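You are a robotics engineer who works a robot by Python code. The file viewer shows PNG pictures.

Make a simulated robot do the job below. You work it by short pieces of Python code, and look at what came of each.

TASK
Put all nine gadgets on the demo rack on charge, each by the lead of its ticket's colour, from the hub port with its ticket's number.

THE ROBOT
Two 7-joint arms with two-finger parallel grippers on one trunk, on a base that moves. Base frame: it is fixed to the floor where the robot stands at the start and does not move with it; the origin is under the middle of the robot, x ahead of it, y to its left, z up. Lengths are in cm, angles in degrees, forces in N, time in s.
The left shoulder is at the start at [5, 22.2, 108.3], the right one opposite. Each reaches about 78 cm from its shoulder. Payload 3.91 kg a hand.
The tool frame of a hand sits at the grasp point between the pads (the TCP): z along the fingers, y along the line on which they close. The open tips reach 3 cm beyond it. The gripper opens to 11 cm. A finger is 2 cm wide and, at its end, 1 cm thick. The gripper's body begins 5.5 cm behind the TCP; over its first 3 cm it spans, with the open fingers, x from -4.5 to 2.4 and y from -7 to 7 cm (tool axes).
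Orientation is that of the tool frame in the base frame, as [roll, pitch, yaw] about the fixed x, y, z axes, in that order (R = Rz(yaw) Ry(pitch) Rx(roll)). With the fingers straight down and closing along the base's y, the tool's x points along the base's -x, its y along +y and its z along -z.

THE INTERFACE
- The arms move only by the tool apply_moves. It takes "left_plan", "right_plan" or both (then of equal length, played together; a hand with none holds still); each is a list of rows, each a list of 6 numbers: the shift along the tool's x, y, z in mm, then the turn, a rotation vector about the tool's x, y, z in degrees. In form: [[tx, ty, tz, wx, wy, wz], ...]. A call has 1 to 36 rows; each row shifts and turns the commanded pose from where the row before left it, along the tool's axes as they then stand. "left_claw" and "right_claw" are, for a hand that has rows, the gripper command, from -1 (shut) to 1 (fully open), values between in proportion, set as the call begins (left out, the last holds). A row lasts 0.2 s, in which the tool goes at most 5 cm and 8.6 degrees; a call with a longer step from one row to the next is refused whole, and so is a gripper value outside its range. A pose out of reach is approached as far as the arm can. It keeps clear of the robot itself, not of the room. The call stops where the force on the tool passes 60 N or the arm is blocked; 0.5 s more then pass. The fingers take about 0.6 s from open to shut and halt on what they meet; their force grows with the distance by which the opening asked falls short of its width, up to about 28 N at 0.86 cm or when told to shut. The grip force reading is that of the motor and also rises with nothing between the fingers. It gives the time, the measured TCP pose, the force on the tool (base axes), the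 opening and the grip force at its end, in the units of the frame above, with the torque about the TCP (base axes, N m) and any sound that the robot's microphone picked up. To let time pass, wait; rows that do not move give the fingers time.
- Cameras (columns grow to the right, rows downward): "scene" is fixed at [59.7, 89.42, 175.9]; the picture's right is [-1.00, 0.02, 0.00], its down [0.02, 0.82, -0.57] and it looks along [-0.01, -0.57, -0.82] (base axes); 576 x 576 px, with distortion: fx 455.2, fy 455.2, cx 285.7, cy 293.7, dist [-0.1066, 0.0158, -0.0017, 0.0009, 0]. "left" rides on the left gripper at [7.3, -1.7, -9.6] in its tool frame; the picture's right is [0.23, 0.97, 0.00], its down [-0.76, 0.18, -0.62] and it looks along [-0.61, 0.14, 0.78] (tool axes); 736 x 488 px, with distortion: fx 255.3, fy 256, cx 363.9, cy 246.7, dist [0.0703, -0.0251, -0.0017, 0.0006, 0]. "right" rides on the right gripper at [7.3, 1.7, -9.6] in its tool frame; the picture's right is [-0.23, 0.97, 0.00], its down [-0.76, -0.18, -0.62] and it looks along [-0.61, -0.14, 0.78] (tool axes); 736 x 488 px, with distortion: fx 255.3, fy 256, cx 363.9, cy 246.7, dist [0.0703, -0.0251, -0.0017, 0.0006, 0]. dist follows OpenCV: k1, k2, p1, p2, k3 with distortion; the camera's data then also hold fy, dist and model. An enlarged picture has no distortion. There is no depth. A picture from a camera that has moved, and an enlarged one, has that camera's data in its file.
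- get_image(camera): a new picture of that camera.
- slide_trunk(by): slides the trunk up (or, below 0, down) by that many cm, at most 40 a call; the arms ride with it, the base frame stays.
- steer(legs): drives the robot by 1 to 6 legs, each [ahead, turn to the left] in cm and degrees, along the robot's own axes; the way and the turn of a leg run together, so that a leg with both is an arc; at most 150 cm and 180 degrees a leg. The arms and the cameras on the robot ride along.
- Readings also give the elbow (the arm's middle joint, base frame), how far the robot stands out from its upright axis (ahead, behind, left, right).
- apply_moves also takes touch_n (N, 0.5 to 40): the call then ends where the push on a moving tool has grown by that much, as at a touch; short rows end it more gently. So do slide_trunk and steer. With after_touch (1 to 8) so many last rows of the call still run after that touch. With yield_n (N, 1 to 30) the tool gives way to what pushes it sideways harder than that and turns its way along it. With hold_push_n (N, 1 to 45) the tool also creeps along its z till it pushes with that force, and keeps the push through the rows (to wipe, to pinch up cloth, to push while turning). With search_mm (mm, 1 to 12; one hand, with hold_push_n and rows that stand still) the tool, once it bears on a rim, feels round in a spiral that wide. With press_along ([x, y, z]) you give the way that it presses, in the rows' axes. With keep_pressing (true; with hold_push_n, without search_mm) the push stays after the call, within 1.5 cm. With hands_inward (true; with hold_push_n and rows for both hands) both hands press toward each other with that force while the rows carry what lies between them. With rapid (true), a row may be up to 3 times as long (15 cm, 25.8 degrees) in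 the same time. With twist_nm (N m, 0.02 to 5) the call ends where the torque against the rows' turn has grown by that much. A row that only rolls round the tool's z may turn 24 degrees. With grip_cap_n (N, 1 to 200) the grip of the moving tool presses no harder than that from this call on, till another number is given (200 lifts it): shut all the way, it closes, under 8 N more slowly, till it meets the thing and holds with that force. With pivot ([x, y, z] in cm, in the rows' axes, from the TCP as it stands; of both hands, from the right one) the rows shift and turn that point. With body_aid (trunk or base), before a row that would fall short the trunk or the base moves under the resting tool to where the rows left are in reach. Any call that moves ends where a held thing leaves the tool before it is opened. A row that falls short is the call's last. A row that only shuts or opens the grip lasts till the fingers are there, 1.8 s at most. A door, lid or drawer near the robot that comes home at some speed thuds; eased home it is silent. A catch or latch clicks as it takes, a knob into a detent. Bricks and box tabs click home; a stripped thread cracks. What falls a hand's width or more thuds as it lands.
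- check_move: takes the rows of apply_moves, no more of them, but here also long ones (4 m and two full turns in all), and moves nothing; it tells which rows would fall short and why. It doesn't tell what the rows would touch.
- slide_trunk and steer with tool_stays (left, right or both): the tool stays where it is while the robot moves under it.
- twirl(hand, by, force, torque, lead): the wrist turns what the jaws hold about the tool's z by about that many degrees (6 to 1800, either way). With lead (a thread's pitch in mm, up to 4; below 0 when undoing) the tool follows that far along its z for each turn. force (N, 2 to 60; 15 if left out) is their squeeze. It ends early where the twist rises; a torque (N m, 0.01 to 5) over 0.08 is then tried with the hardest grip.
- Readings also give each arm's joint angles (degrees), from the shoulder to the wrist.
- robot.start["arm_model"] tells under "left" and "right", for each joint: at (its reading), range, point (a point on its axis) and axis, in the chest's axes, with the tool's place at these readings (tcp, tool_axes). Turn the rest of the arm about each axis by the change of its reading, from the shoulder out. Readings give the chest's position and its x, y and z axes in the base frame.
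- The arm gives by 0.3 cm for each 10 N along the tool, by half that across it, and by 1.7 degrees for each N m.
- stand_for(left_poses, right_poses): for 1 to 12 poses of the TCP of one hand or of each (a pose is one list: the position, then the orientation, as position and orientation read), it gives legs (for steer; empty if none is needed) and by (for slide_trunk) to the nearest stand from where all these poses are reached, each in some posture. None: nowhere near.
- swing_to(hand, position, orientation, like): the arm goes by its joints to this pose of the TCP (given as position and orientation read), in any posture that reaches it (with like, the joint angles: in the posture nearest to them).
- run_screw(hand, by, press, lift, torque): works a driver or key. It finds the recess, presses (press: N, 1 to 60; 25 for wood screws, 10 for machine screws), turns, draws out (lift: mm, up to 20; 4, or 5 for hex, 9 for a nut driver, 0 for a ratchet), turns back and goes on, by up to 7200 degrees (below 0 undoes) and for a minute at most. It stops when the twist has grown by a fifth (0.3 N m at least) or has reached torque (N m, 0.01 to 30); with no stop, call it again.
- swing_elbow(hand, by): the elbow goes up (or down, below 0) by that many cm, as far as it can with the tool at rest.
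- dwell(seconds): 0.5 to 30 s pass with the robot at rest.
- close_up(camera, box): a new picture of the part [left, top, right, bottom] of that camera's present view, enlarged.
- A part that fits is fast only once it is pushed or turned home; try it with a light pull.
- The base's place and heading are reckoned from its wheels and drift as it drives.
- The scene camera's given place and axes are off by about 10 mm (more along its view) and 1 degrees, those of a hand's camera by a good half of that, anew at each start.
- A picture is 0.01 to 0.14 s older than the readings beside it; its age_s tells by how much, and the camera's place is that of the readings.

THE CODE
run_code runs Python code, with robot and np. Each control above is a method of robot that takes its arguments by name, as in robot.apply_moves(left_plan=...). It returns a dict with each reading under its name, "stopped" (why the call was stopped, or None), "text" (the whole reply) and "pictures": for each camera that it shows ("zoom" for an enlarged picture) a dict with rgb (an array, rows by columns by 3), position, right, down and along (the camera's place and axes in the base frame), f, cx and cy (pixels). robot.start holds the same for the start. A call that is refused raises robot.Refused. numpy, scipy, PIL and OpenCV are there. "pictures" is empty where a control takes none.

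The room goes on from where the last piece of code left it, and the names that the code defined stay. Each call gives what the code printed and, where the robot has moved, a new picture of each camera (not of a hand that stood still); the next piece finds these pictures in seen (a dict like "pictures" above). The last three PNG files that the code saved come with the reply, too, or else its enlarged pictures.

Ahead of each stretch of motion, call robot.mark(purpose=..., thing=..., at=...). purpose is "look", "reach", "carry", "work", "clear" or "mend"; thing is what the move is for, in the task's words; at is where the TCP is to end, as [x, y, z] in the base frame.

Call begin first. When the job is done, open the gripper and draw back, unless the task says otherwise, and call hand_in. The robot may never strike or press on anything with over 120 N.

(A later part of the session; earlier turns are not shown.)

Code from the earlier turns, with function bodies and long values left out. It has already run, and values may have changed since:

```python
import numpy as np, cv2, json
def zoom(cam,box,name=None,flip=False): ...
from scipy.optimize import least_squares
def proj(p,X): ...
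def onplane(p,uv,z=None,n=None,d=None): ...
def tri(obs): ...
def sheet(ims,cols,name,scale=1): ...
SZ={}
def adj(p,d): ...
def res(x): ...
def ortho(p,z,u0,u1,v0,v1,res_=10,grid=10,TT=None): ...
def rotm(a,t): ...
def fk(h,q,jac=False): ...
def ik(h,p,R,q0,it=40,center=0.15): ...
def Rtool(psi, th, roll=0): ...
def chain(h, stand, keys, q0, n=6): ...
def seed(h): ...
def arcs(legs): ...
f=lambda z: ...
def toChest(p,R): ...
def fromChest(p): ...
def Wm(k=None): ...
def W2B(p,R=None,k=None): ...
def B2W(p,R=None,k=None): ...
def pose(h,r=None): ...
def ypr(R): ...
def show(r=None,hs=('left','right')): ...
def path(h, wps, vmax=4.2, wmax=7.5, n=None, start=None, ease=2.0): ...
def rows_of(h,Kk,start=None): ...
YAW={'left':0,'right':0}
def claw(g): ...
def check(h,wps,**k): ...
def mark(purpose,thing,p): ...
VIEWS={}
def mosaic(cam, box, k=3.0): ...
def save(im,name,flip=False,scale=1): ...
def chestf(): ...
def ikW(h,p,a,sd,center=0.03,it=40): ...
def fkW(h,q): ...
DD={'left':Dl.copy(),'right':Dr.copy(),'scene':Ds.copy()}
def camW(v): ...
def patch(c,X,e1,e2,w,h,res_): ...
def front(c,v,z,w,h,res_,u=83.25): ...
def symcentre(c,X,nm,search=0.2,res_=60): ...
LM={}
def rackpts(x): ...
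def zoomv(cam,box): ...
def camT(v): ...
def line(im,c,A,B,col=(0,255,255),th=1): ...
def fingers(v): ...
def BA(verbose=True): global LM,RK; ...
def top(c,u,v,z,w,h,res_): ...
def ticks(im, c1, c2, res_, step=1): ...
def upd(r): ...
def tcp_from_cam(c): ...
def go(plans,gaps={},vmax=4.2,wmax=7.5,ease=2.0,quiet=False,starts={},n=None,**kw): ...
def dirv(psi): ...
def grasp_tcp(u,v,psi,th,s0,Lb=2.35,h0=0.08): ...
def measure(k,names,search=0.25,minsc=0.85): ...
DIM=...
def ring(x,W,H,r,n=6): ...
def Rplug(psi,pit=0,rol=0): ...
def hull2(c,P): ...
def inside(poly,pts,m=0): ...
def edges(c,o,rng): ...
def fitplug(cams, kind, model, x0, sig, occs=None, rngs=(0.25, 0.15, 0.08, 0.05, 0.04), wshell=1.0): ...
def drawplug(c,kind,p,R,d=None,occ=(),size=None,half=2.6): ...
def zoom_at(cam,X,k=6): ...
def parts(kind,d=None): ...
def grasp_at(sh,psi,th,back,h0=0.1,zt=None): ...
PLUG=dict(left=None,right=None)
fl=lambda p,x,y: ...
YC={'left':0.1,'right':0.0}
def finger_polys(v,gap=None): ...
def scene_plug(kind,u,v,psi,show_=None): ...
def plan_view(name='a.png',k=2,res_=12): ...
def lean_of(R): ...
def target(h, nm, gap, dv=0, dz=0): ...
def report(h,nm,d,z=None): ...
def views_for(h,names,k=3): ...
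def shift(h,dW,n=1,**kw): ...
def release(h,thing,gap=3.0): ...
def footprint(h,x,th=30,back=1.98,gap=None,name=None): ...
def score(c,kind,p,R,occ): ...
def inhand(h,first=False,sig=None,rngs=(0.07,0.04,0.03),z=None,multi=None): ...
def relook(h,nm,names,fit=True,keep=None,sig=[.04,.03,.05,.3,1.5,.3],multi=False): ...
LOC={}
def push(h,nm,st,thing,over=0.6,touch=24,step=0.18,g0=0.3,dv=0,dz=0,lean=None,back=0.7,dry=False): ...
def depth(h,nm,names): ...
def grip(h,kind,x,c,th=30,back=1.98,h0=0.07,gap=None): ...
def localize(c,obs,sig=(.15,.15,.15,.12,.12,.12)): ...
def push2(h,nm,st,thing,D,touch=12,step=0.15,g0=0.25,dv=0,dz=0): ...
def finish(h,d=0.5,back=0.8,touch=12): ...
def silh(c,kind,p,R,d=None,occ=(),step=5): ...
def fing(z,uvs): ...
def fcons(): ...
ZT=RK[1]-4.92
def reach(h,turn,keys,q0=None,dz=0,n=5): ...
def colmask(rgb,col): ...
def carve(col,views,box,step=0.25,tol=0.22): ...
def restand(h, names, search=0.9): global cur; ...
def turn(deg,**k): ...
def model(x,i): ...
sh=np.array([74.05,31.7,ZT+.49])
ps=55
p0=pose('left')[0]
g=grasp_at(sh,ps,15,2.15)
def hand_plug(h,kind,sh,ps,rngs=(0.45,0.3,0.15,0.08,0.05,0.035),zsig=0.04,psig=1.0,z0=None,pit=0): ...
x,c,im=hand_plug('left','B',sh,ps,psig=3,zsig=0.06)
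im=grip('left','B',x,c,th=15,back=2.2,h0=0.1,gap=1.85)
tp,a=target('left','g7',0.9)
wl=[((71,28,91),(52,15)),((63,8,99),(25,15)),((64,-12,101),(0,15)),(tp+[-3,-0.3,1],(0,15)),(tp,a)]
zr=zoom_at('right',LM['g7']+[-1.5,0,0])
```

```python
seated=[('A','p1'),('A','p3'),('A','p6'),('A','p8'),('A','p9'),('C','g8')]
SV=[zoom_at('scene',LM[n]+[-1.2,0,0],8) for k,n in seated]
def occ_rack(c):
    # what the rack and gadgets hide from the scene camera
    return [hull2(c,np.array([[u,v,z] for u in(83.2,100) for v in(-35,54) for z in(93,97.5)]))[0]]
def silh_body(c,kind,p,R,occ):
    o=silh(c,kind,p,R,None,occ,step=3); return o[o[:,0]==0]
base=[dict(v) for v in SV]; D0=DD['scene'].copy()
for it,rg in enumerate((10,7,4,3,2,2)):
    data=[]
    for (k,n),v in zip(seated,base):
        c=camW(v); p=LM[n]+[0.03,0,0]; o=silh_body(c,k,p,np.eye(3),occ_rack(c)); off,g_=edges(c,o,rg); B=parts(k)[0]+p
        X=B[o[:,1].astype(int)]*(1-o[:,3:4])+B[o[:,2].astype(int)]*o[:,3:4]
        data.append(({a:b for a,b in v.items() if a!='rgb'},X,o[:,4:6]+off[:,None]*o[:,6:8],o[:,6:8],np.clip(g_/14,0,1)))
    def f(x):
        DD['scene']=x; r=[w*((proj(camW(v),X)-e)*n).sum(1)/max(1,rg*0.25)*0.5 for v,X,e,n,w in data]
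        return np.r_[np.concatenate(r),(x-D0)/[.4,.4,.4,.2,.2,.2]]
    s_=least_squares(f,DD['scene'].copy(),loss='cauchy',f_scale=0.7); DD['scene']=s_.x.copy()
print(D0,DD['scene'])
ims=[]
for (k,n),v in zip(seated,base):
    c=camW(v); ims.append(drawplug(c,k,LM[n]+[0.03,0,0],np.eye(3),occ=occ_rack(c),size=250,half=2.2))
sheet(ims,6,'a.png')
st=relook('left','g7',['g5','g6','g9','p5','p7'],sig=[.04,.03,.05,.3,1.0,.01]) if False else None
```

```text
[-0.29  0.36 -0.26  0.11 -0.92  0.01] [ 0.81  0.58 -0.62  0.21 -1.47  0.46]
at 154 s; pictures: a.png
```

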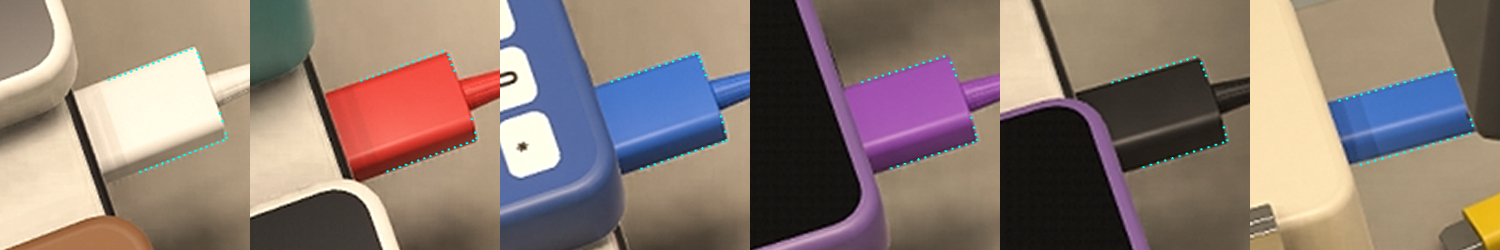

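```python
items=[(k,LM[n]+[0.03,0,0],np.eye(3),v,1.0,True) for (k,n),v in zip(seated,base)]
for nm,p,ps in (('purp',(63.75,29.49),116.85),('blue',(54.06,26.44),97.0),('blk',(78.88,33.4),-45.7),('wht',(76.52,-10.43),-65.7)):
    items.append(('A',np.array([*p,ZT+0.4]),Rplug(ps),SZ[nm]|dict(cam='scene'),0.3,False))
for it,rg in enumerate((12,8,5,3,2,2)):
    data=[]
    for k,p,R,v,wt,rk in items:
        c=camW(v); o=silh_body(c,k,p,R,occ_rack(c) if rk else ()); off,g_=edges(c,o,rg); B=parts(k)[0]@R.T+p
        X=B[o[:,1].astype(int)]*(1-o[:,3:4])+B[o[:,2].astype(int)]*o[:,3:4]
        data.append(({a:b for a,b in v.items() if a!='rgb'},X,o[:,4:6]+off[:,None]*o[:,6:8],o[:,6:8],np.clip(g_/14,0,1)*wt))
    def f(x):
        DD['scene']=x; r=[w*((proj(camW(v),X)-e)*n).sum(1)/max(1,rg*0.25)*0.5 for v,X,e,n,w in data]
        return np.r_[np.concatenate(r),(x-D0)/[.4,.4,.4,.2,.2,.2]]
    s_=least_squares(f,DD['scene'].copy(),loss='cauchy',f_scale=0.7); DD['scene']=s_.x.copy()
print(DD['scene'],[round(float(np.sqrt(np.mean((((proj(camW(v),X)-e)*n).sum(1))**2))),1) for v,X,e,n,w in data])
def stereo(h,nm,names,sig=(.12,.04,.1,.3,1.5,.01),zs_off=0.015):
    v=VIEWS['tmp']=views_for(h,names); o=measure('tmp',names,0.4); d=LOC[h]=localize(camW(v),o); P=PLUG[h]
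    tp,tR=pose(h); z=zoom_at(h,tp+tR@(P['p']+P['R']@[-0.5,0,0.3])); c=adj(camW(z),d); tp,tR=tcp_from_cam(c)
    zs=zoom_at('scene',tp+tR@P['p'],8); cs=camW(zs)
    occS=[hull2(cs,np.array([[x_,YC[h]+s_*y,z_] for x_ in(-1.02,1.02) for y,z_ in((z['gap']/2,2.95),(z['gap']/2+1.1,2.95),(z['gap']/2+1.7,0.6),(z['gap']/2,-5),(z['gap']/2+1.7,-5))])@tR.T+tp)[0] for s_ in (1,)]
    occs=[finger_polys(z),occS]
    def m(x,i):
        p=tp+tR@(P['p']+P['R']@x[:3]); return p+(x[6:9] if i==1 else 0),tR@P['R']@Rplug(*x[3:6]),None
    x=fitplug([c,cs],P['kind'],m,np.zeros(9),np.r_[sig,[zs_off]*3],occs=occs,rngs=(0.16,0.1,0.07,0.05))
    p,R,_=m(x,0); P.update(p=tR.T@(p-tp),R=tR.T@R,ref=z)
    with np.printoptions(precision=3): print('change',x,'p',P['p'],lean_of(P['R']))
    st,im2=report(h,nm,d)
    sheet([drawplug(c,P['kind'],p,R,occ=occs[0],size=480,half=2.0),drawplug(cs,P['kind'],*m(x,1),occ=occS,size=480,half=2.4),im2[:480,130:610]],3,'a.png'); return st
st=stereo('left','g7',['g5','g6','g9','p5','p7'])
```

```text
[ 0.46  1.49 -0.33  0.71 -1.32  0.31] [1.1, 0.9, 0.3, 0.1, 0.3, 0.7, 1.2, 0.9, 1.1, 1.2]
tmp g5 0.98 [-0.12 -0.02] | tmp g6 0.99 [-0.07 -0.01] | tmp g9 0.74 [0.08 0.02] | tmp p5 0.99 [-0.11  0.02] | tmp p7 0.99 [-0.07  0.03] | 
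localize [ 0.013 -0.005 -0.103 -0.058 -0.002  0.023] cost 0.6
change [ 0.041  0.031 -0.058  0.086 -0.463 -0.    -0.004  0.007 -0.006] p [-1.194 -0.019  3.187] [-0.091 16.466  0.004]
tip - socket [-1.165 -0.205 -0.136] roll,pitch,yaw [ 0.163 -0.29  -0.188]
at 154 s; pictures: a.png
```

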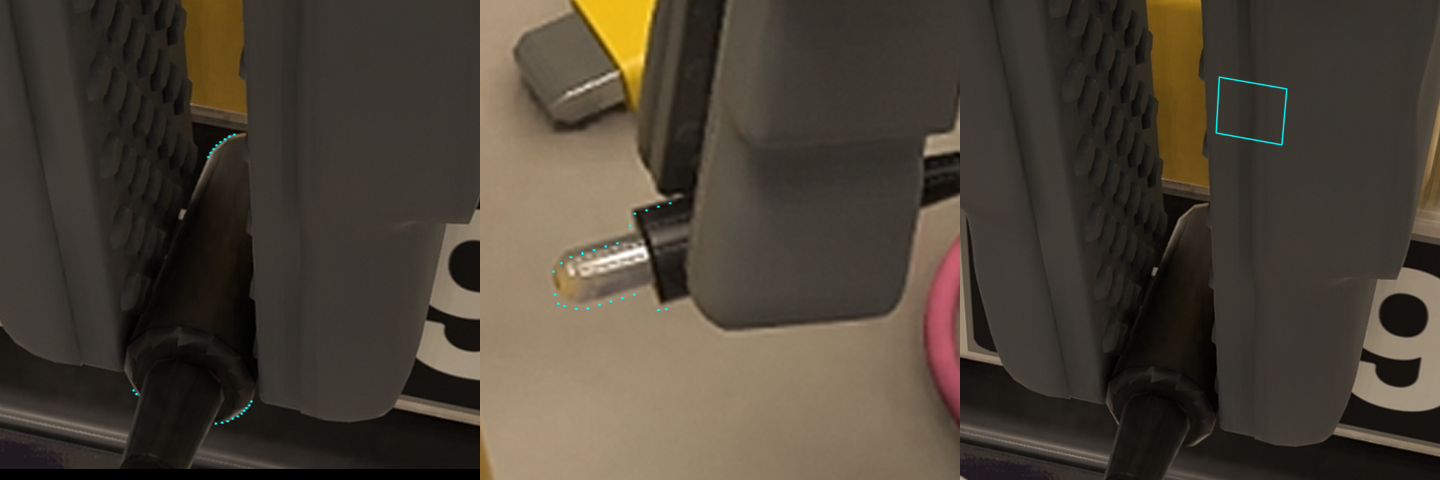

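```python
r=push('left','g7',st,'black lead into the power bank',over=0.75,back=0.75,dz=0.0,touch=20,lean=16.3)
z=zoom('scene',[150,215,240,305],'b.png')
v=VIEWS['tmp']=views_for('left',['g5','g6','p7']); o=measure('tmp',['g5','g6','p7'],0.4); d=localize(camW(v),o)
zz=zoomv('left',[315,170,438,252]); st,im=report('left','g7',d,zz); save(im,'a.png')
```

```text
t 158.0 stopped None
  left W [81.19 -9.92 97.53] ypr [-0.17 16.3   0.1 ] F [1.04 0.46 1.5 ] tq [0.09, -0.05, 0.02] gap 0.89 27.9 q [100.0, -6.7, -92.2, 45.8, 84.4, -88.5, 67.8]
   ["left joints allow a turn about the tool's z of: [240.0, -100.0]", 'heard: snap']
tmp g5 0.99 [0.02 0.11] | tmp g6 1.00 [0.04 0.13] | tmp p7 0.99 [0.04 0.18] | 
localize [-0.073 -0.124 -0.045 -0.    -0.067  0.07 ] cost 0.9
tip - socket [ 0.956 -0.021 -0.023] roll,pitch,yaw [ 0.174 -0.209 -0.033]
at 158 s; pictures: scene, left, b.png, a.png
```

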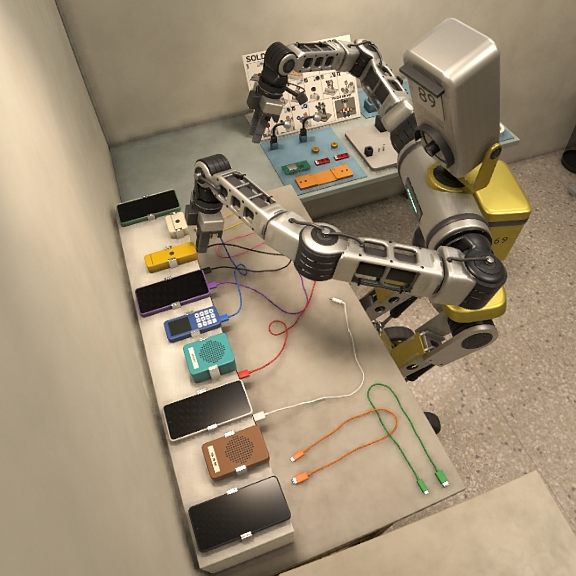

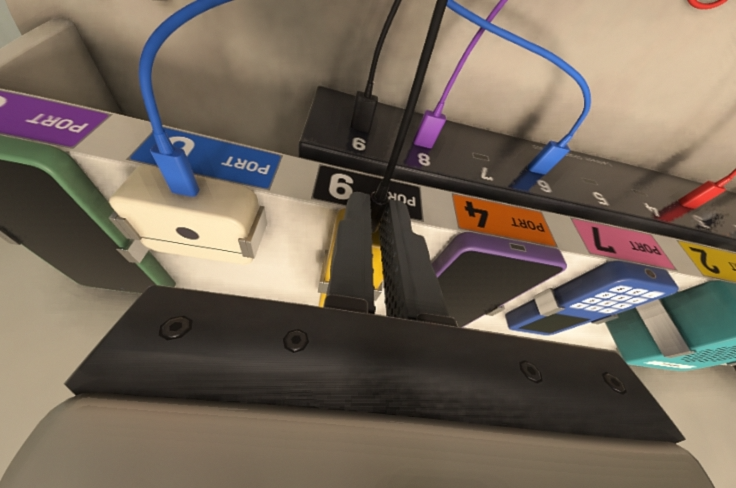

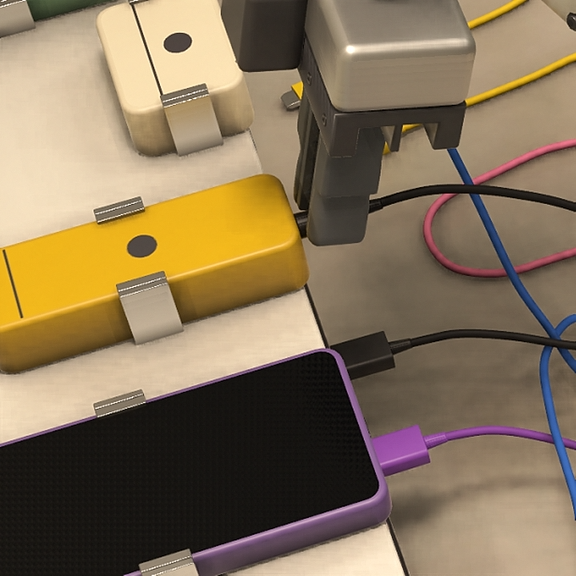

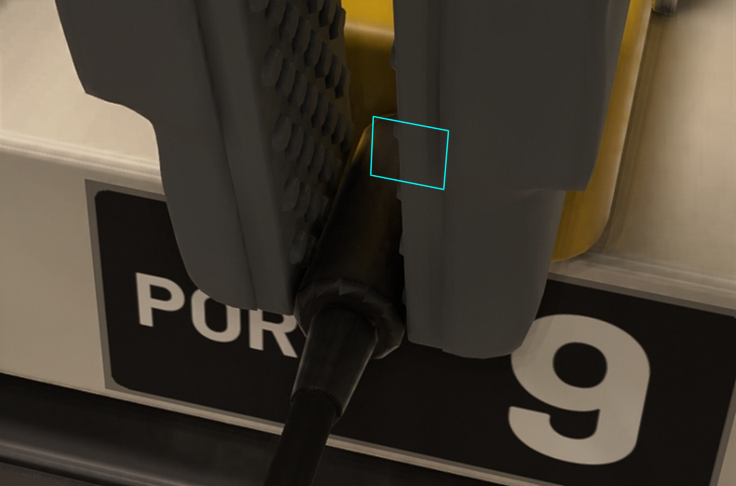

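```python
v=plan_view()
shR,psR,i1=scene_plug('A',54.3,-24.8,185); shL,psL,i2=scene_plug('C',77.6,39.2,-8); print(shR,psR,shL,psL); sheet([i1,i2],2,'b.png')
gR=grasp_at(shR,psR,30,1.98); gL=grasp_at(shL,psL,15,2.2); p0=pose('left')[0]
wr=[((60,-32,99),(60,26)),((58,-26,93),(150,30)),(gR+[0,0,3.5],(psR,30))]
wl=[(p0+[-0.8,0,3],(0,16)),((76,2,102),(0,15)),((75,33,95),(-5,15)),(gL+[0,0,3.5],(psL,15))]
check('right',wr+[(gR,(psR,30)),((57,-19,97),(150,30)),((61,-2,100),(60,30)),((75,-1,93),(5,30)),((81.4,-0.9,87.7),(0,30))])
check('left',wl+[(gL,(psL,15)),((70,39,98),(-10,18)),((58,39,115),(-35,28)),((55,38,132),(-50,40)),((60,20,133),(-50,40)),((62,14,120),(-30,30)),((75,2,102),(0,15)),((82,-0.3,97.2),(0,15))])
```

```text
[ 52.81 -24.14  80.52] 195.02593387834497 [78.81 39.83 80.47] 13.551017599768638
right 58 rows: every row is in reach
left 47 rows: left hand would fall short: row 21, 22, 23, 24 (row 21: joint 2 at its end (1 is at the shoulder); short by 0.9 cm and 1.0 degrees; another posture of the arm reaches the last pose; with body_aid the robot looks for a place from which the rows are in reach)
at 158 s; pictures: scene, a.png, b.png
```

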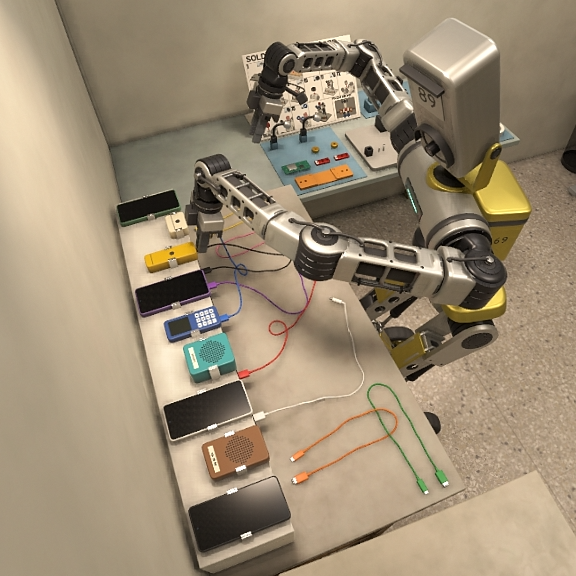

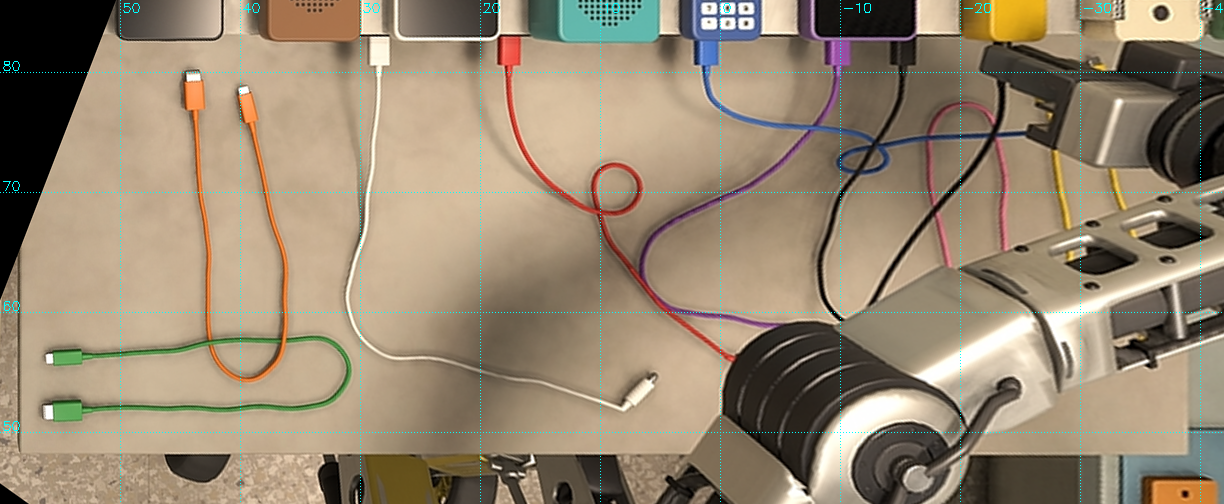

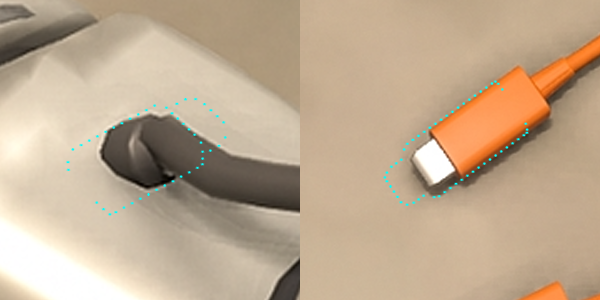

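```python
def scene_plug(kind,u,v,psi,z=None,pit=0):
    z=z or zoom_at('scene',[u,v,80.5]); c=camW(z); d=DIM[kind]; out=[]
    m=lambda x,i:(np.array([x[0],x[1],ZT+d['Hb']/2]),Rplug(x[2]),None)
    for du,dv,dp in((0,0,0),(.5,0,0),(-.5,0,0),(0,.5,0),(0,-.5,0),(0,0,14),(0,0,-14)):
        p0=np.array([u+du,v+dv,0])+dirv(psi+dp)*d['Lb']/2
        x=fitplug([c],kind,m,[p0[0],p0[1],psi+dp],np.array([1,1,15]),rngs=(0.5,0.3,0.15,0.1),wshell=0.5); out.append((score(c,kind,*m(x,0)[:2],()),x))
    x=max(out,key=lambda o:o[0])[1]
    return m(x,0)[0],x[2],drawplug(c,kind,*m(x,0),size=300,half=3.2)
shR,psR,i1=scene_plug('A',54.3,-24.8,185,z=SZ['pink']|dict(cam='scene')); shL,psL,i2=scene_plug('C',77.1,39.5,13); print(shR,psR,shL,psL); sheet([i1,i2],2,'b.png')
qn=[90,40,-95,100,75,-75,60]
for t_ in (16,18,20):
    print(t_,'L',reach('left',t_,[((72,20,97),(0,20)),((81.8,-0.3,97.2),(0,15)),((81.6,-0.3,97.2),(0,22)),((81.4,9.5,87.8),(0,30)),((51.4,53,83.2),(92,30))],q0=qn))
    print(t_,'R',reach('right',t_,[((70,0,97),(0,30)),((81.4,25.1,87.8),(0,30)),((81.2,25.1,87.6),(0,35)),((82,19.3,98.5),(0,15))],q0=qn))
```

```text
[ 53.35 -25.22  80.52] 187.41008872800236 [78.2  39.69 80.47] 14.5167059908022
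16 L 0.0/30(q2 35,q4 110) 0.0/9(q2 -13,q4 42) 0.0/13(q2 -9,q4 54) 0.0/35(q2 12,q4 83) 0.0/7(q2 94,q4 136)
16 R 0.0/23(q2 35,q4 120) 0.0/1(q2 -21,q4 43) 0.0/3(q2 -19,q4 49) 0.0/6(q2 -16,q4 37)
18 L 0.0/30(q2 33,q4 108) 0.0/5(q2 -17,q4 37) 0.0/10(q2 -12,q4 50) 0.0/32(q2 9,q4 81) 0.0/8(q2 91,q4 135)
18 R 0.0/21(q2 37,q4 122) 0.0/4(q2 -18,q4 47) 0.0/6(q2 -16,q4 53) 0.0/10(q2 -12,q4 42)
20 L 0.0/31(q2 30,q4 106) 0.0/0(q2 -22,q4 31) 0.0/6(q2 -16,q4 46) 0.0/29(q2 6,q4 78) 0.0/10(q2 87,q4 133)
20 R 0.0/19(q2 40,q4 124) 0.0/8(q2 -14,q4 51) 0.0/9(q2 -13,q4 56) 0.0/14(q2 -8,q4 47)
at 158 s; pictures: b.png
```

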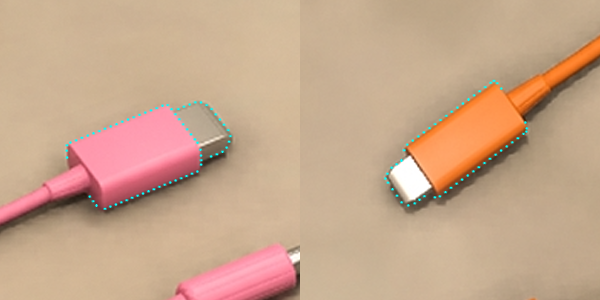

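```python
p0=pose('left')[0]
wl=[(p0+[-0.8,0,3],(0,16)),((73,0,104),(-8,20))]
wr=[((53,-36,102),(45,25))]
check('left',wl); check('right',wr)
release('left','black lead',2.6)
mark('reach','pink lead hub plug',grasp_at(shR,psR,30,1.98))
r=go({'left':wl,'right':wr},{'right':3.0},wmax=8.2,quiet=True)
r=turn(18.5)
restand('left',['p2','p4','p5','p7','g4','g5','g6'],search=1.0)
show()
```

```text
left 6 rows: every row is in reach
right 9 rows: every row is in reach
opened 2.58 158.6 [0.0, -0.7, 0.8]
t 162.4 stopped None
  left W [ 73.3   15.75 103.97] ypr [11.3  19.9  -0.28] F [0.2  0.24 0.9 ] tq [0.01, 0.0, 0.0] gap 2.58 0.2 q [107.2, 19.5, -85.8, 93.9, 87.2, -95.9, 81.7]
  right W [ 66.26 -24.72 101.88] ypr [64.25 24.8   0.09] F [-0.23  0.52 -0.4 ] tq [-0.01, 0.0, 0.02] gap 2.98 0.0 q [125.9, 87.0, -106.0, 109.0, 113.3, -88.1, -35.6]
[21.35, 17.63, 24.6]
tmp p2 0.99 [ 0.72 -0.22] | tmp p4 0.99 [ 0.63 -0.03] | tmp p5 0.99 [0.63 0.04] | tmp p7 0.96 [0.74 0.21] | tmp g4 0.99 [ 0.65 -0.08] | tmp g5 1.00 [0.63 0.02] | tmp g6 0.99 [0.73 0.12] | 
tmp p2 0.99 [ 0.01 -0.07] | tmp p4 0.99 [ 0.   -0.05] | tmp p5 0.99 [-0.   -0.06] | tmp p7 0.96 [-0.02 -0.06] | tmp g4 0.99 [ 0.   -0.05] | tmp g5 1.00 [-0.   -0.04] | tmp g6 0.99 [-0.01 -0.04] | 
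stand 3 [ 0.24 -0.29 21.89] was [-0.09  0.   21.19] cost 1.1 7
t 162.4 stopped None
  left W [ 73.29  15.24 103.97] ypr [10.61 19.9  -0.28] F [0.2  0.24 0.9 ] tq [0.01, 0.0, 0.0] gap 2.58 0.2 q [107.2, 19.5, -85.8, 93.9, 87.2, -95.9, 81.7]
  right W [ 65.76 -25.14 101.88] ypr [63.55 24.8   0.09] F [-0.22  0.52 -0.4 ] tq [-0.01, 0.0, 0.02] gap 2.98 0.0 q [125.9, 87.0, -106.0, 109.0, 113.3, -88.1, -35.6]
at 162 s; pictures: scene, right, left, 505_zoom.png, 506_zoom.png, 507_zoom.png
```

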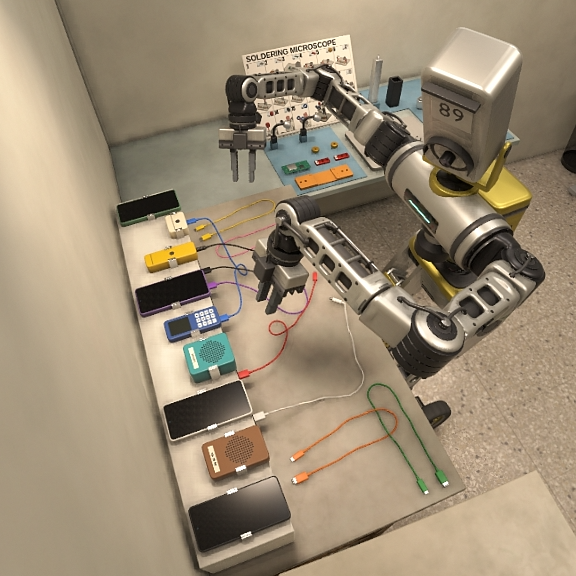

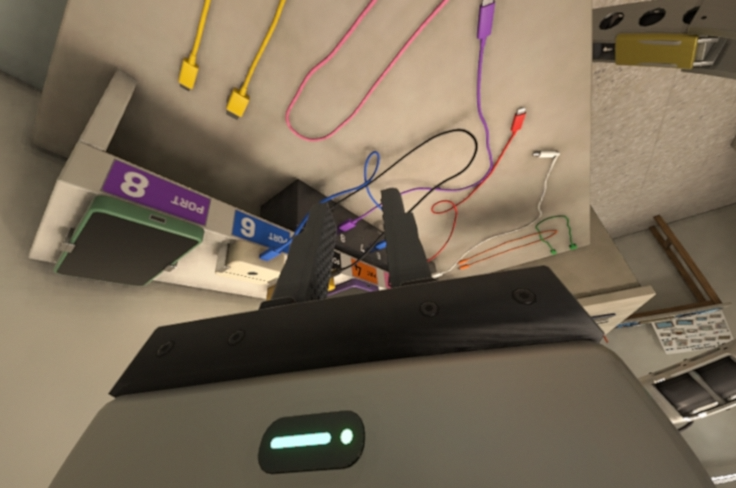

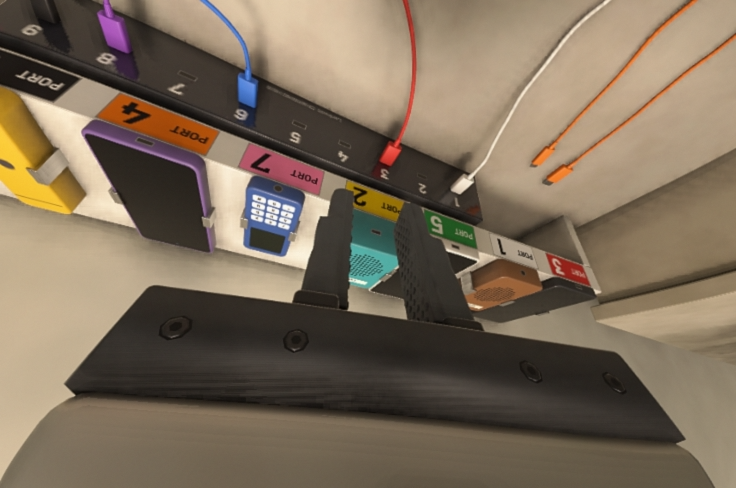

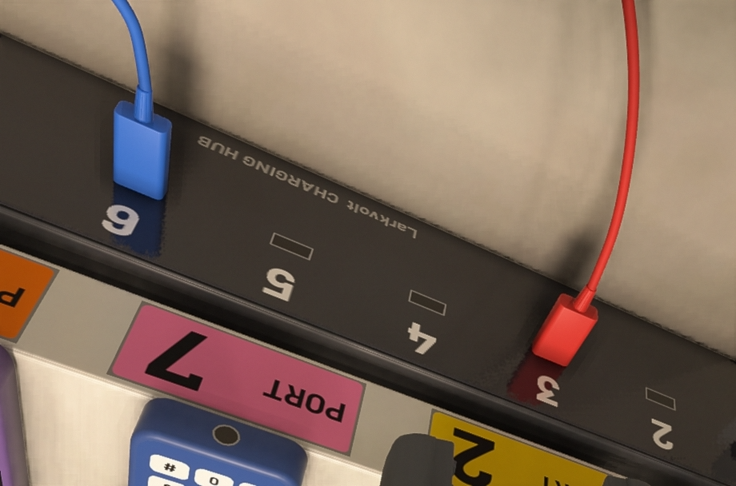

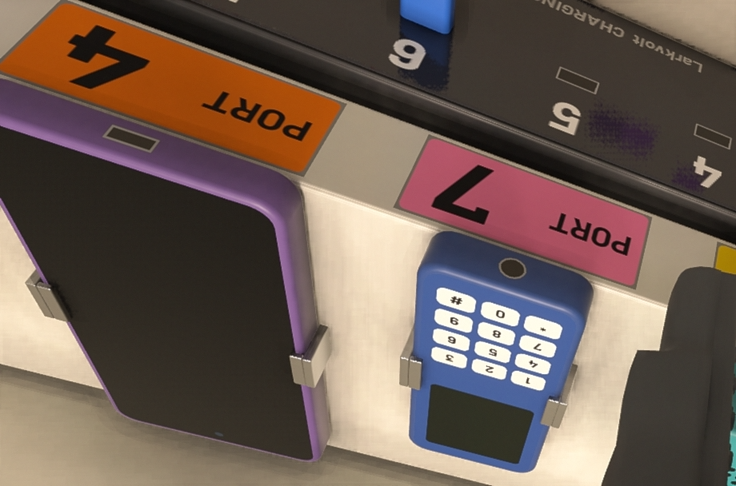

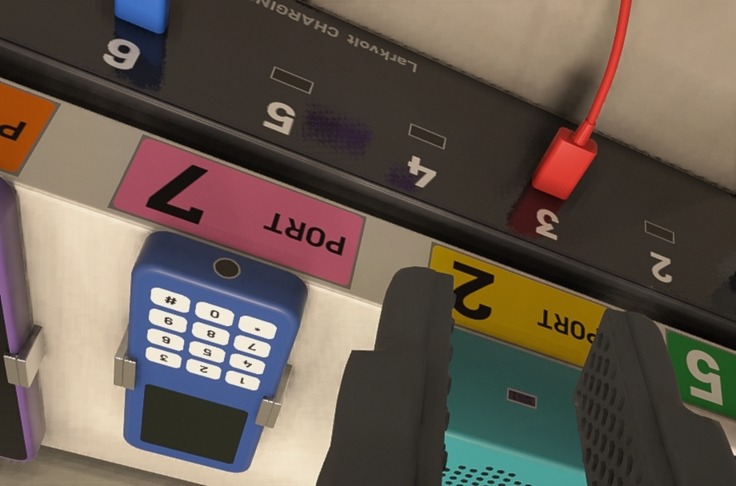

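```python
gR=grasp_at(shR,psR,30,1.98); gL=grasp_at(shL,psL,22,2.15)
wr=[((59,-25,95),(135,29)),(gR+[0,0,3.5],(psR,30))]
wl=[((74,33,96),(13,22)),(gL+[0,0,3.3],(psL,22))]
check('right',wr+[(gR,(psR,30)),((57,-19,97),(150,30)),((61,-2,100),(60,30)),((75,-1,93),(5,30)),((81.4,-0.9,87.7),(0,30))])
check('left',wl+[(gL,(psL,22)),((70,38,98),(-5,24)),((60,37,115),(-35,32)),((56,36,132),(-50,45))])
r=go({'left':wl,'right':wr},wmax=8.2)
xR,cR,i1=hand_plug('right','A',shR,psR); xL,cL,i2=hand_plug('left','C',shL,psL,zsig=0.06)
sheet([i1,i2],2,'a.png')
```

```text
right 46 rows: every row is in reach
left 23 rows: every row is in reach
t 166.3 stopped None
  left W [75.75 39.15 86.56] ypr [14.17 22.   -0.09] F [ 0.15 -0.17  0.  ] tq [-0.03, 0.05, 0.0] gap 2.58 0.0 q [86.9, 56.5, -94.1, 103.3, 67.2, -72.9, 62.6]
  right W [ 56.07 -24.81  86.95] ypr [-172.54   29.9    -0.09] F [-0.19  0.07 -0.3 ] tq [0.05, 0.05, -0.01] gap 2.98 0.1 q [104.3, 74.6, -116.9, 114.1, 104.7, -101.6, -146.2]
   ["left joints allow a turn about the tool's z of: [240.0, -110.0]", "right joints allow a turn about the tool's z of: [320.0, -20.0]"]
plug [ 53.353 -24.955  80.501 187.588  -0.053  -0.06 ] score [22, 22, 22, 22, 22]
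plug [78.147 39.691 80.28  13.913  0.29   0.254] score [31, 31, 31, 31, 31]
at 166 s; pictures: scene, right, left, a.png
```

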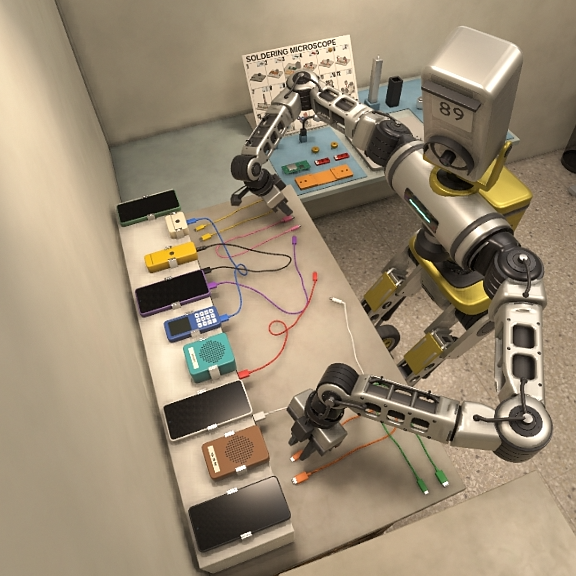

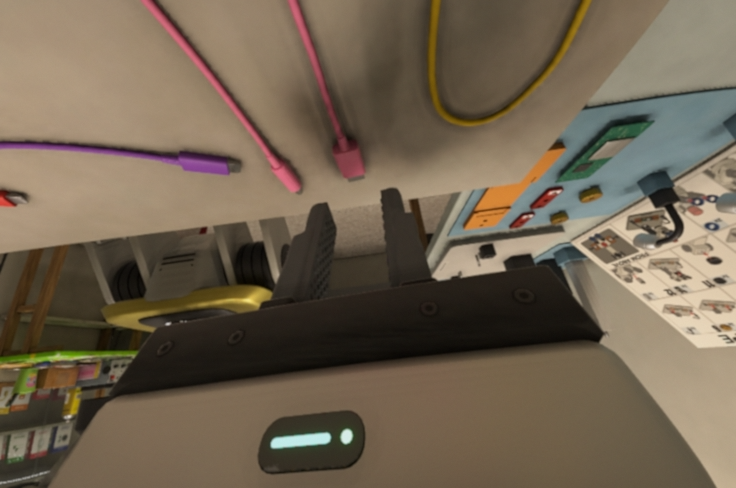

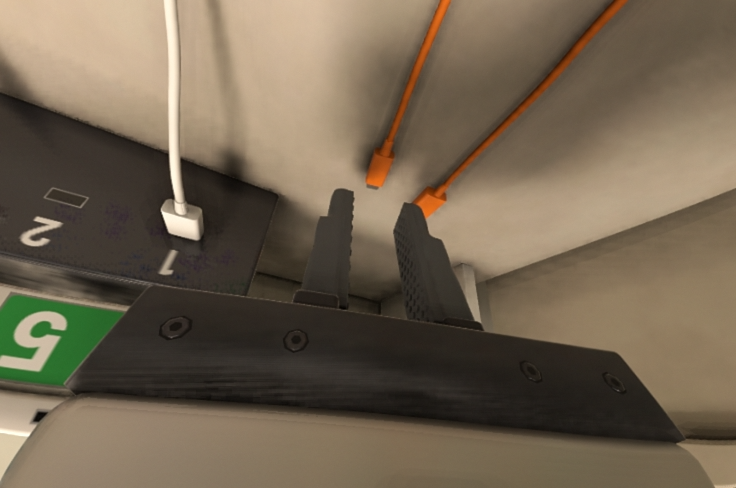

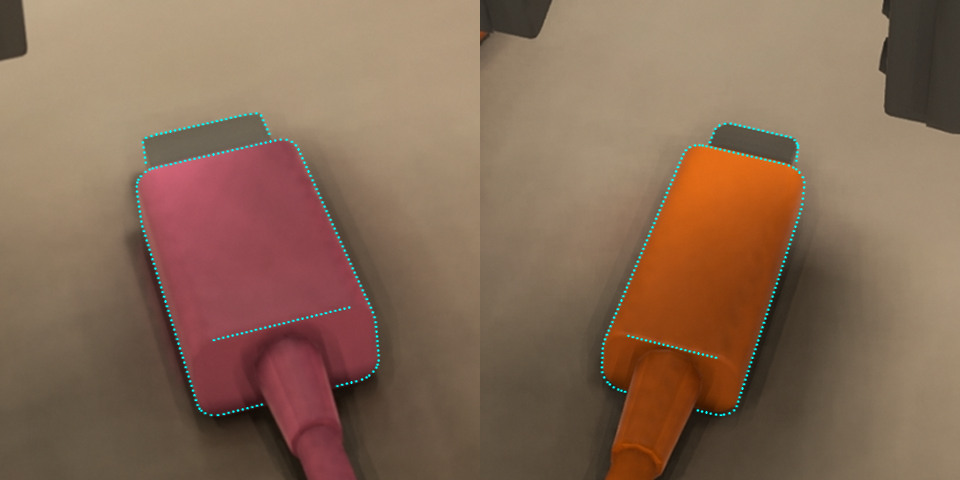

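```python
DIM['C'].update(Lb=2.37,Wb=1.185,Hb=0.68,Ls=0.66,Ws=0.82)
xL,cL,i2=hand_plug('left','C',xL[:3],xL[3],zsig=0.06,rngs=(0.15,0.08,0.05,0.035))
def grips(J):
    # J: hand -> dict(kind,x,c,th,back,h0,gap)
    pl={};stt={};info={}
    for h,j in J.items():
        x=j['x']; d=DIM[j['kind']]; psi=x[3]+360*np.round((YAW[h]-x[3])/360); Rg=Rtool(psi,j['th'])
        g=grasp_at(x[:3],psi,j['th'],j['back'],j.get('h0',0.07),j.get('zt',x[2]-d['Hb']/2))-Rg[:,1]*YC[h]
        pl[h]=[(g,(psi,j['th']))]; stt[h]=tcp_from_cam(j['c']); info[h]=(psi,Rg,Rg.T@(x[:3]-g))
    r=go(pl,{h:j['gap'] for h,j in J.items() if j.get('gap')},starts=stt,vmax=1.6,ease=1.3,quiet=True); fix={}
    for h,j in J.items():
        x=j['x']; psi,Rg,pe=info[h]; F=np.array(r[h+'_ft_force']); print(h,'force at table',F,r['stopped'])
        assert np.linalg.norm(F)<7 and not r['stopped']
        PLUG[h]=dict(kind=j['kind'],p=pe.copy(),R=Rg.T@Rplug(psi,x[4],x[5]),th=j['th'])
        im=inhand(h,first=True,sig=[.1,.15,.12,1,.5,.5],rngs=(0.15,0.08,0.04,0.03)); e=PLUG[h]['p']-pe; eW=Rg@e; print('residual W',eW)
        if np.abs(eW).max()>0.45: save(im,'a.png'); raise RuntimeError('off')
        if eW[2]<-0.07 or abs(eW@dirv(psi))>0.13: fix[h+'_plan']=[[float(a) for a in e*10]+[0,0,0]]; PLUG[h]['p']=pe.copy()
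    if fix: upd(robot.apply_moves(**fix))
    a={}
    for h in J: a.update({h+'_plan':[[0]*6]*2,h+'_claw':-1})
    r=upd(robot.apply_moves(**a)); show(r,tuple(J)); ims=[]
    for h,j in J.items():
        psi,Rg,pe=info[h]; PLUG[h]['p'][1]=YC[h]; PLUG[h]['R']=Rg.T@Rplug(psi,j['x'][4],0)
        ims.append(inhand(h,first=True,sig=[.04,.05,.07,0.3,1,0.3]))
    sheet(ims,len(ims),'a.png')
grips({'right':dict(kind='A',x=xR,c=cR,th=30,back=1.98),'left':dict(kind='C',x=xL,c=cL,th=22,back=2.12,h0=0.08)})
```

```text
plug [78.038 39.642 80.392 13.833  0.408 -0.083] score [32, 19, 32, 4, 9]
right force at table [-0.3 -0.1 -0.1] None
in hand: score 20.0 change [-0.059 -0.137  0.027 -0.053 -0.054 -0.028] p [-0.842 -0.137  3.601] level lean [ 0.054 30.107  0.088]
residual W [0.04 0.14 0.03]
left force at table [-0.6  0.8 -0.4] None
in hand: score 32.0 change [ 0.015  0.007 -0.063 -0.164  0.157 -0.167] p [-1.054 -0.033  3.567] level lean [ 0.164 21.436  0.251]
residual W [ 0.01  0.01 -0.06]
t 168.2 stopped None
  right W [ 55.92 -24.96  83.13] ypr [-172.59   30.      0.  ] F [-0.41 -0.48  0.1 ] tq [-0.03, -0.03, -0.03] gap 1.5 28.1 q [100.5, 73.0, -120.0, 112.4, 101.7, -95.6, -147.4]
  left W [75.72 39.34 83.28] ypr [13.91 21.9  -0.  ] F [-0.54  1.08  0.4 ] tq [-0.02, 0.04, 0.0] gap 1.09 28.1 q [85.6, 55.8, -98.6, 101.8, 65.0, -67.7, 63.8]
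   ["left joints allow a turn about the tool's z of: [240.0, -110.0]", "right joints allow a turn about the tool's z of: [320.0, -20.0]"]
in hand: score 15.3 change [-0.011  0.066  0.104  0.315  1.069 -0.096] p [-0.885  0.066  3.506] level lean [-0.315 28.983  0.09 ]
in hand: score 27.2 change [-0.038 -0.006  0.087 -0.236 -0.656  0.   ] p [-1.051 -0.046  3.473] level lean [ 0.235 22.248 -0.003]
at 168 s; pictures: scene, right, left, a.png
```

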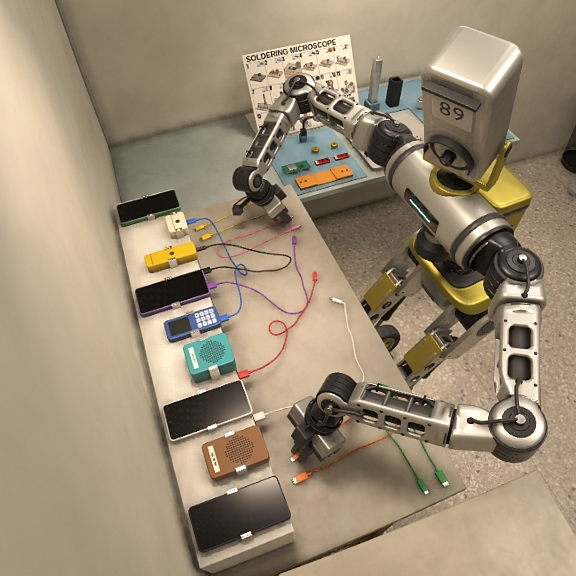

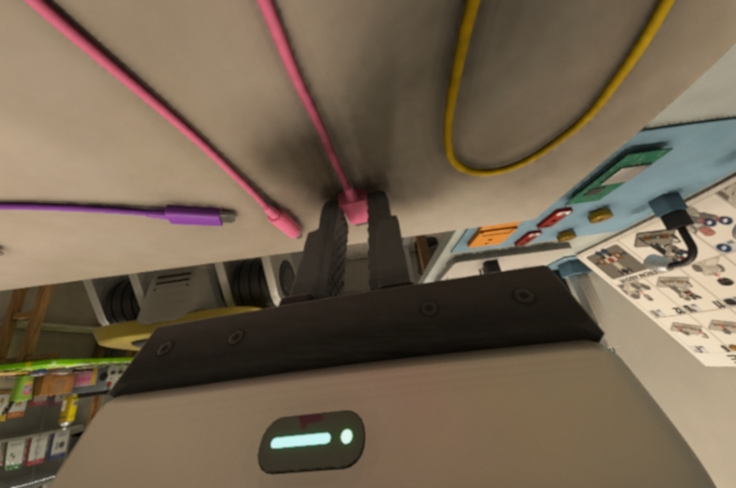

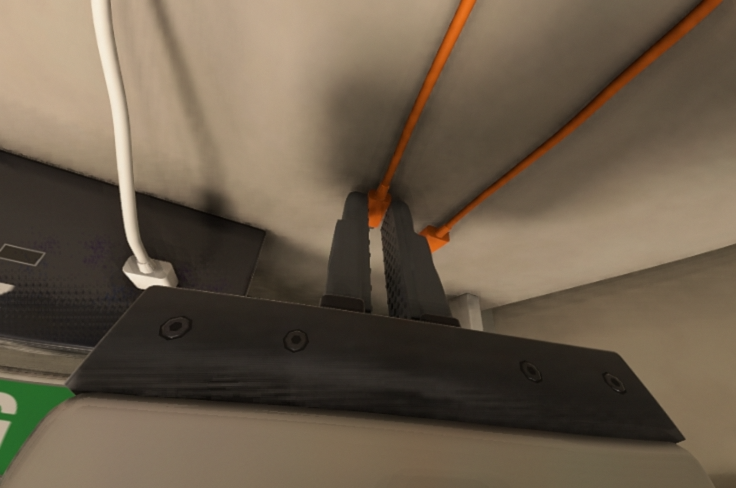

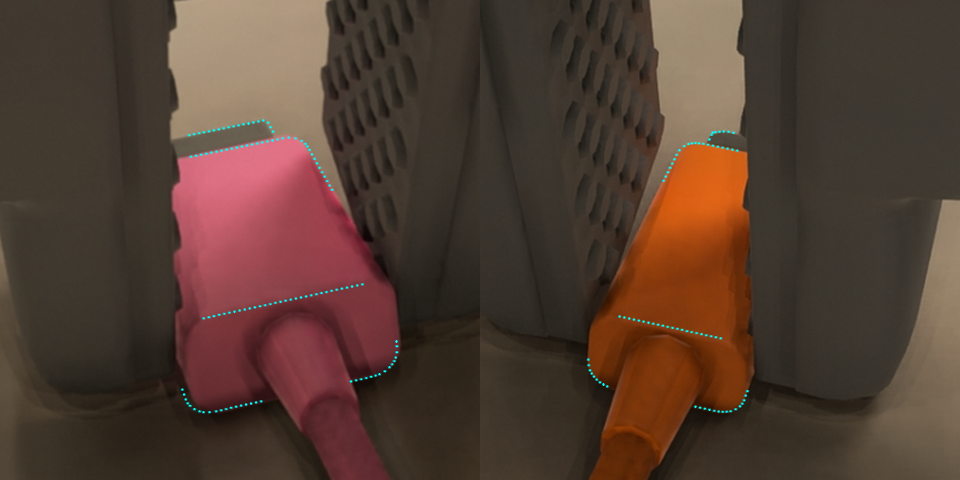

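```python
tp,a=target('right','p7',1.1)
wr=[((56,-21,95),(160,30)),((57,-3,101),(75,30)),(tp+[-5,0,6],(10,30)),(tp+[-0.7,0,1],a),(tp,a)]
wl=[((70,38,98),(-5,24)),((59,37,115),(-35,32)),((55.5,36,134),(-50,45))]
check('right',wr); check('left',wl)
mark('carry','pink lead hub plug',tp)
r=go({'right':wr,'left':wl},wmax=8.2)
z=zoom('scene',[190,200,480,510],'b.png')
st=relook('right','p7',['p2','p4','p5','g5','g9'])
```

```text
right 28 rows: every row is in reach
left 16 rows: every row is in reach
t 174.0 stopped None
  right W [78.6  -0.98 87.69] ypr [-0.44 29.    0.09] F [ 0.07 -0.35 -0.2 ] tq [0.0, -0.03, -0.01] gap 1.5 28.0 q [110.9, 28.3, -124.7, 103.6, 70.8, -56.4, 86.5]
  left W [ 55.83  35.82 134.16] ypr [-49.69  45.    -0.  ] F [-0.83  0.87  0.5 ] tq [0.02, -0.01, -0.01] gap 1.09 28.0 q [135.0, 57.9, -60.4, 87.6, 126.5, -107.8, 6.6]
   ["left joints allow a turn about the tool's z of: [180.0, -170.0]", "right joints allow a turn about the tool's z of: [90.0, -260.0]"]
tmp p2 0.00 [0. 0.] | tmp p4 0.99 [0.06 0.05] | tmp p5 0.99 [0.08 0.04] | tmp g5 0.13 [ 0.25 -0.26] | tmp g9 0.00 [0. 0.] | 
localize [-0.112 -0.003 -0.03  -0.004  0.002 -0.065] cost 0.5
in hand: score 24.3 change [-0.022 -0.002 -0.009  0.455  0.169 -0.1  ] p [-0.861  0.064  3.503] level lean [-0.77  28.813  0.188]
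tip - socket [-1.132 -0.065  0.072] roll,pitch,yaw [-0.031  0.223  0.503]
at 177 s; pictures: scene, right, left, b.png, a.png
```

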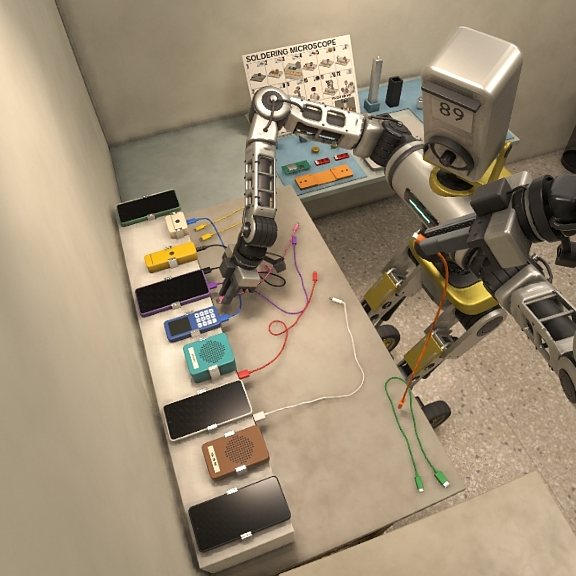

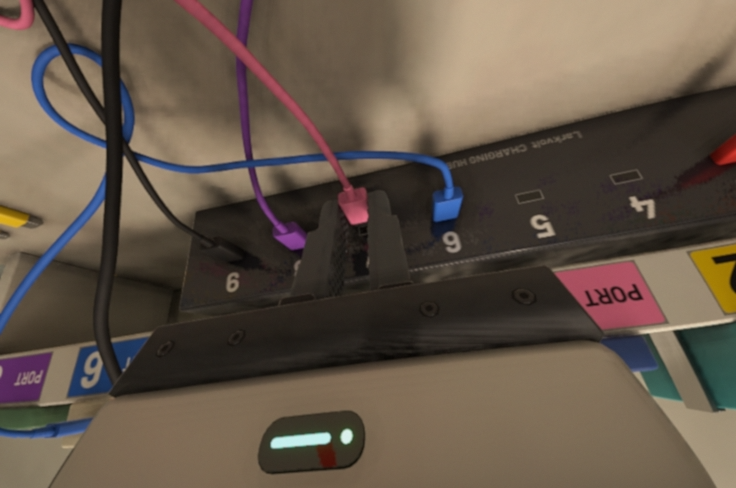

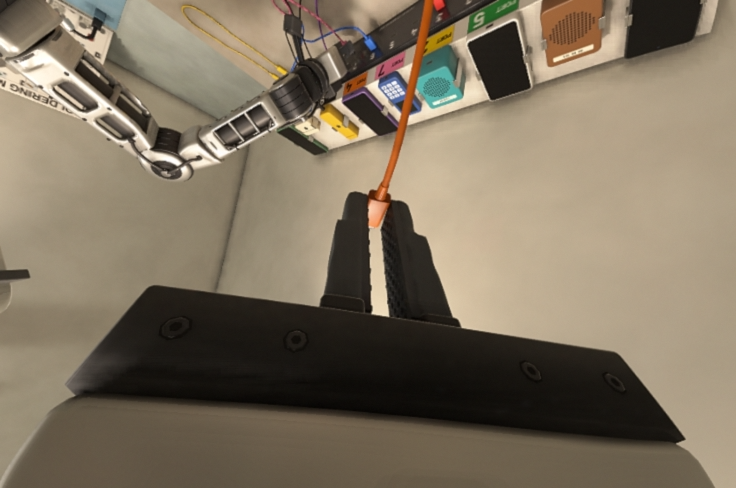

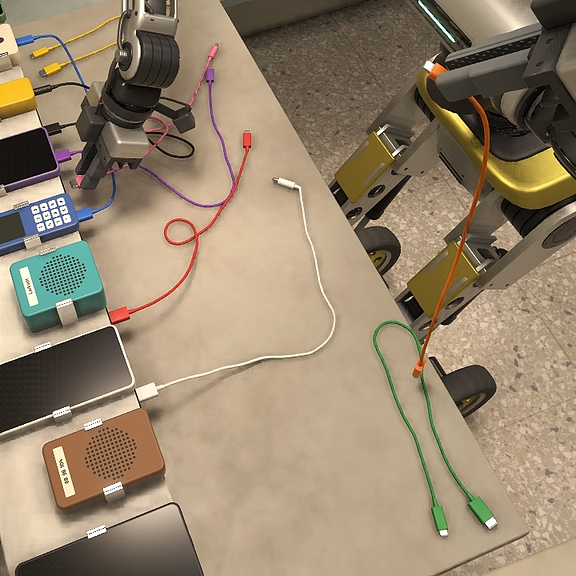

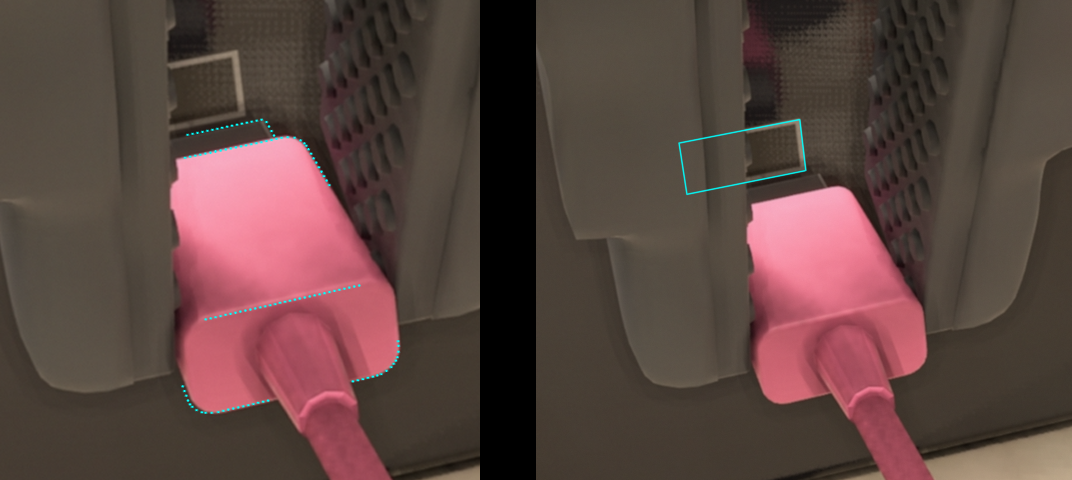

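```python
PLUG['right']['R']=Rtool(-0.25,29.1).T
r=push('right','p7',st,'pink lead into port 7',over=0.65,back=0.72,dz=0.05,dv=0.03)
st=depth('right','p7',['p4','p5'])
v=plan_view('b.png')
```

```text
t 180.9 stopped None
  right W [80.69 -0.79 87.77] ypr [-0.29 29.1   0.  ] F [0.02 0.85 0.3 ] tq [0.02, 0.0, 0.01] gap 1.49 27.7 q [109.3, 27.1, -123.6, 98.6, 72.6, -55.9, 82.4]
   ["right joints allow a turn about the tool's z of: [100.0, -260.0]", 'heard: snap']
tmp p4 0.99 [ 0.23 -0.11] | tmp p5 0.99 [ 0.22 -0.12] | 
localize [-0.18   0.142  0.01  -0.024 -0.003 -0.037] cost 1.2
in hand: score 22.9 change [-0.012 -0.031  0.043  0.023  1.794 -0.029] p [-0.872  0.033  3.46 ] level lean [-0.273 27.306  0.021]
tip - socket [0.819 0.037 0.127] roll,pitch,yaw [0.029 1.755 0.077]
at 181 s; pictures: scene, right, a.png, b.png
```

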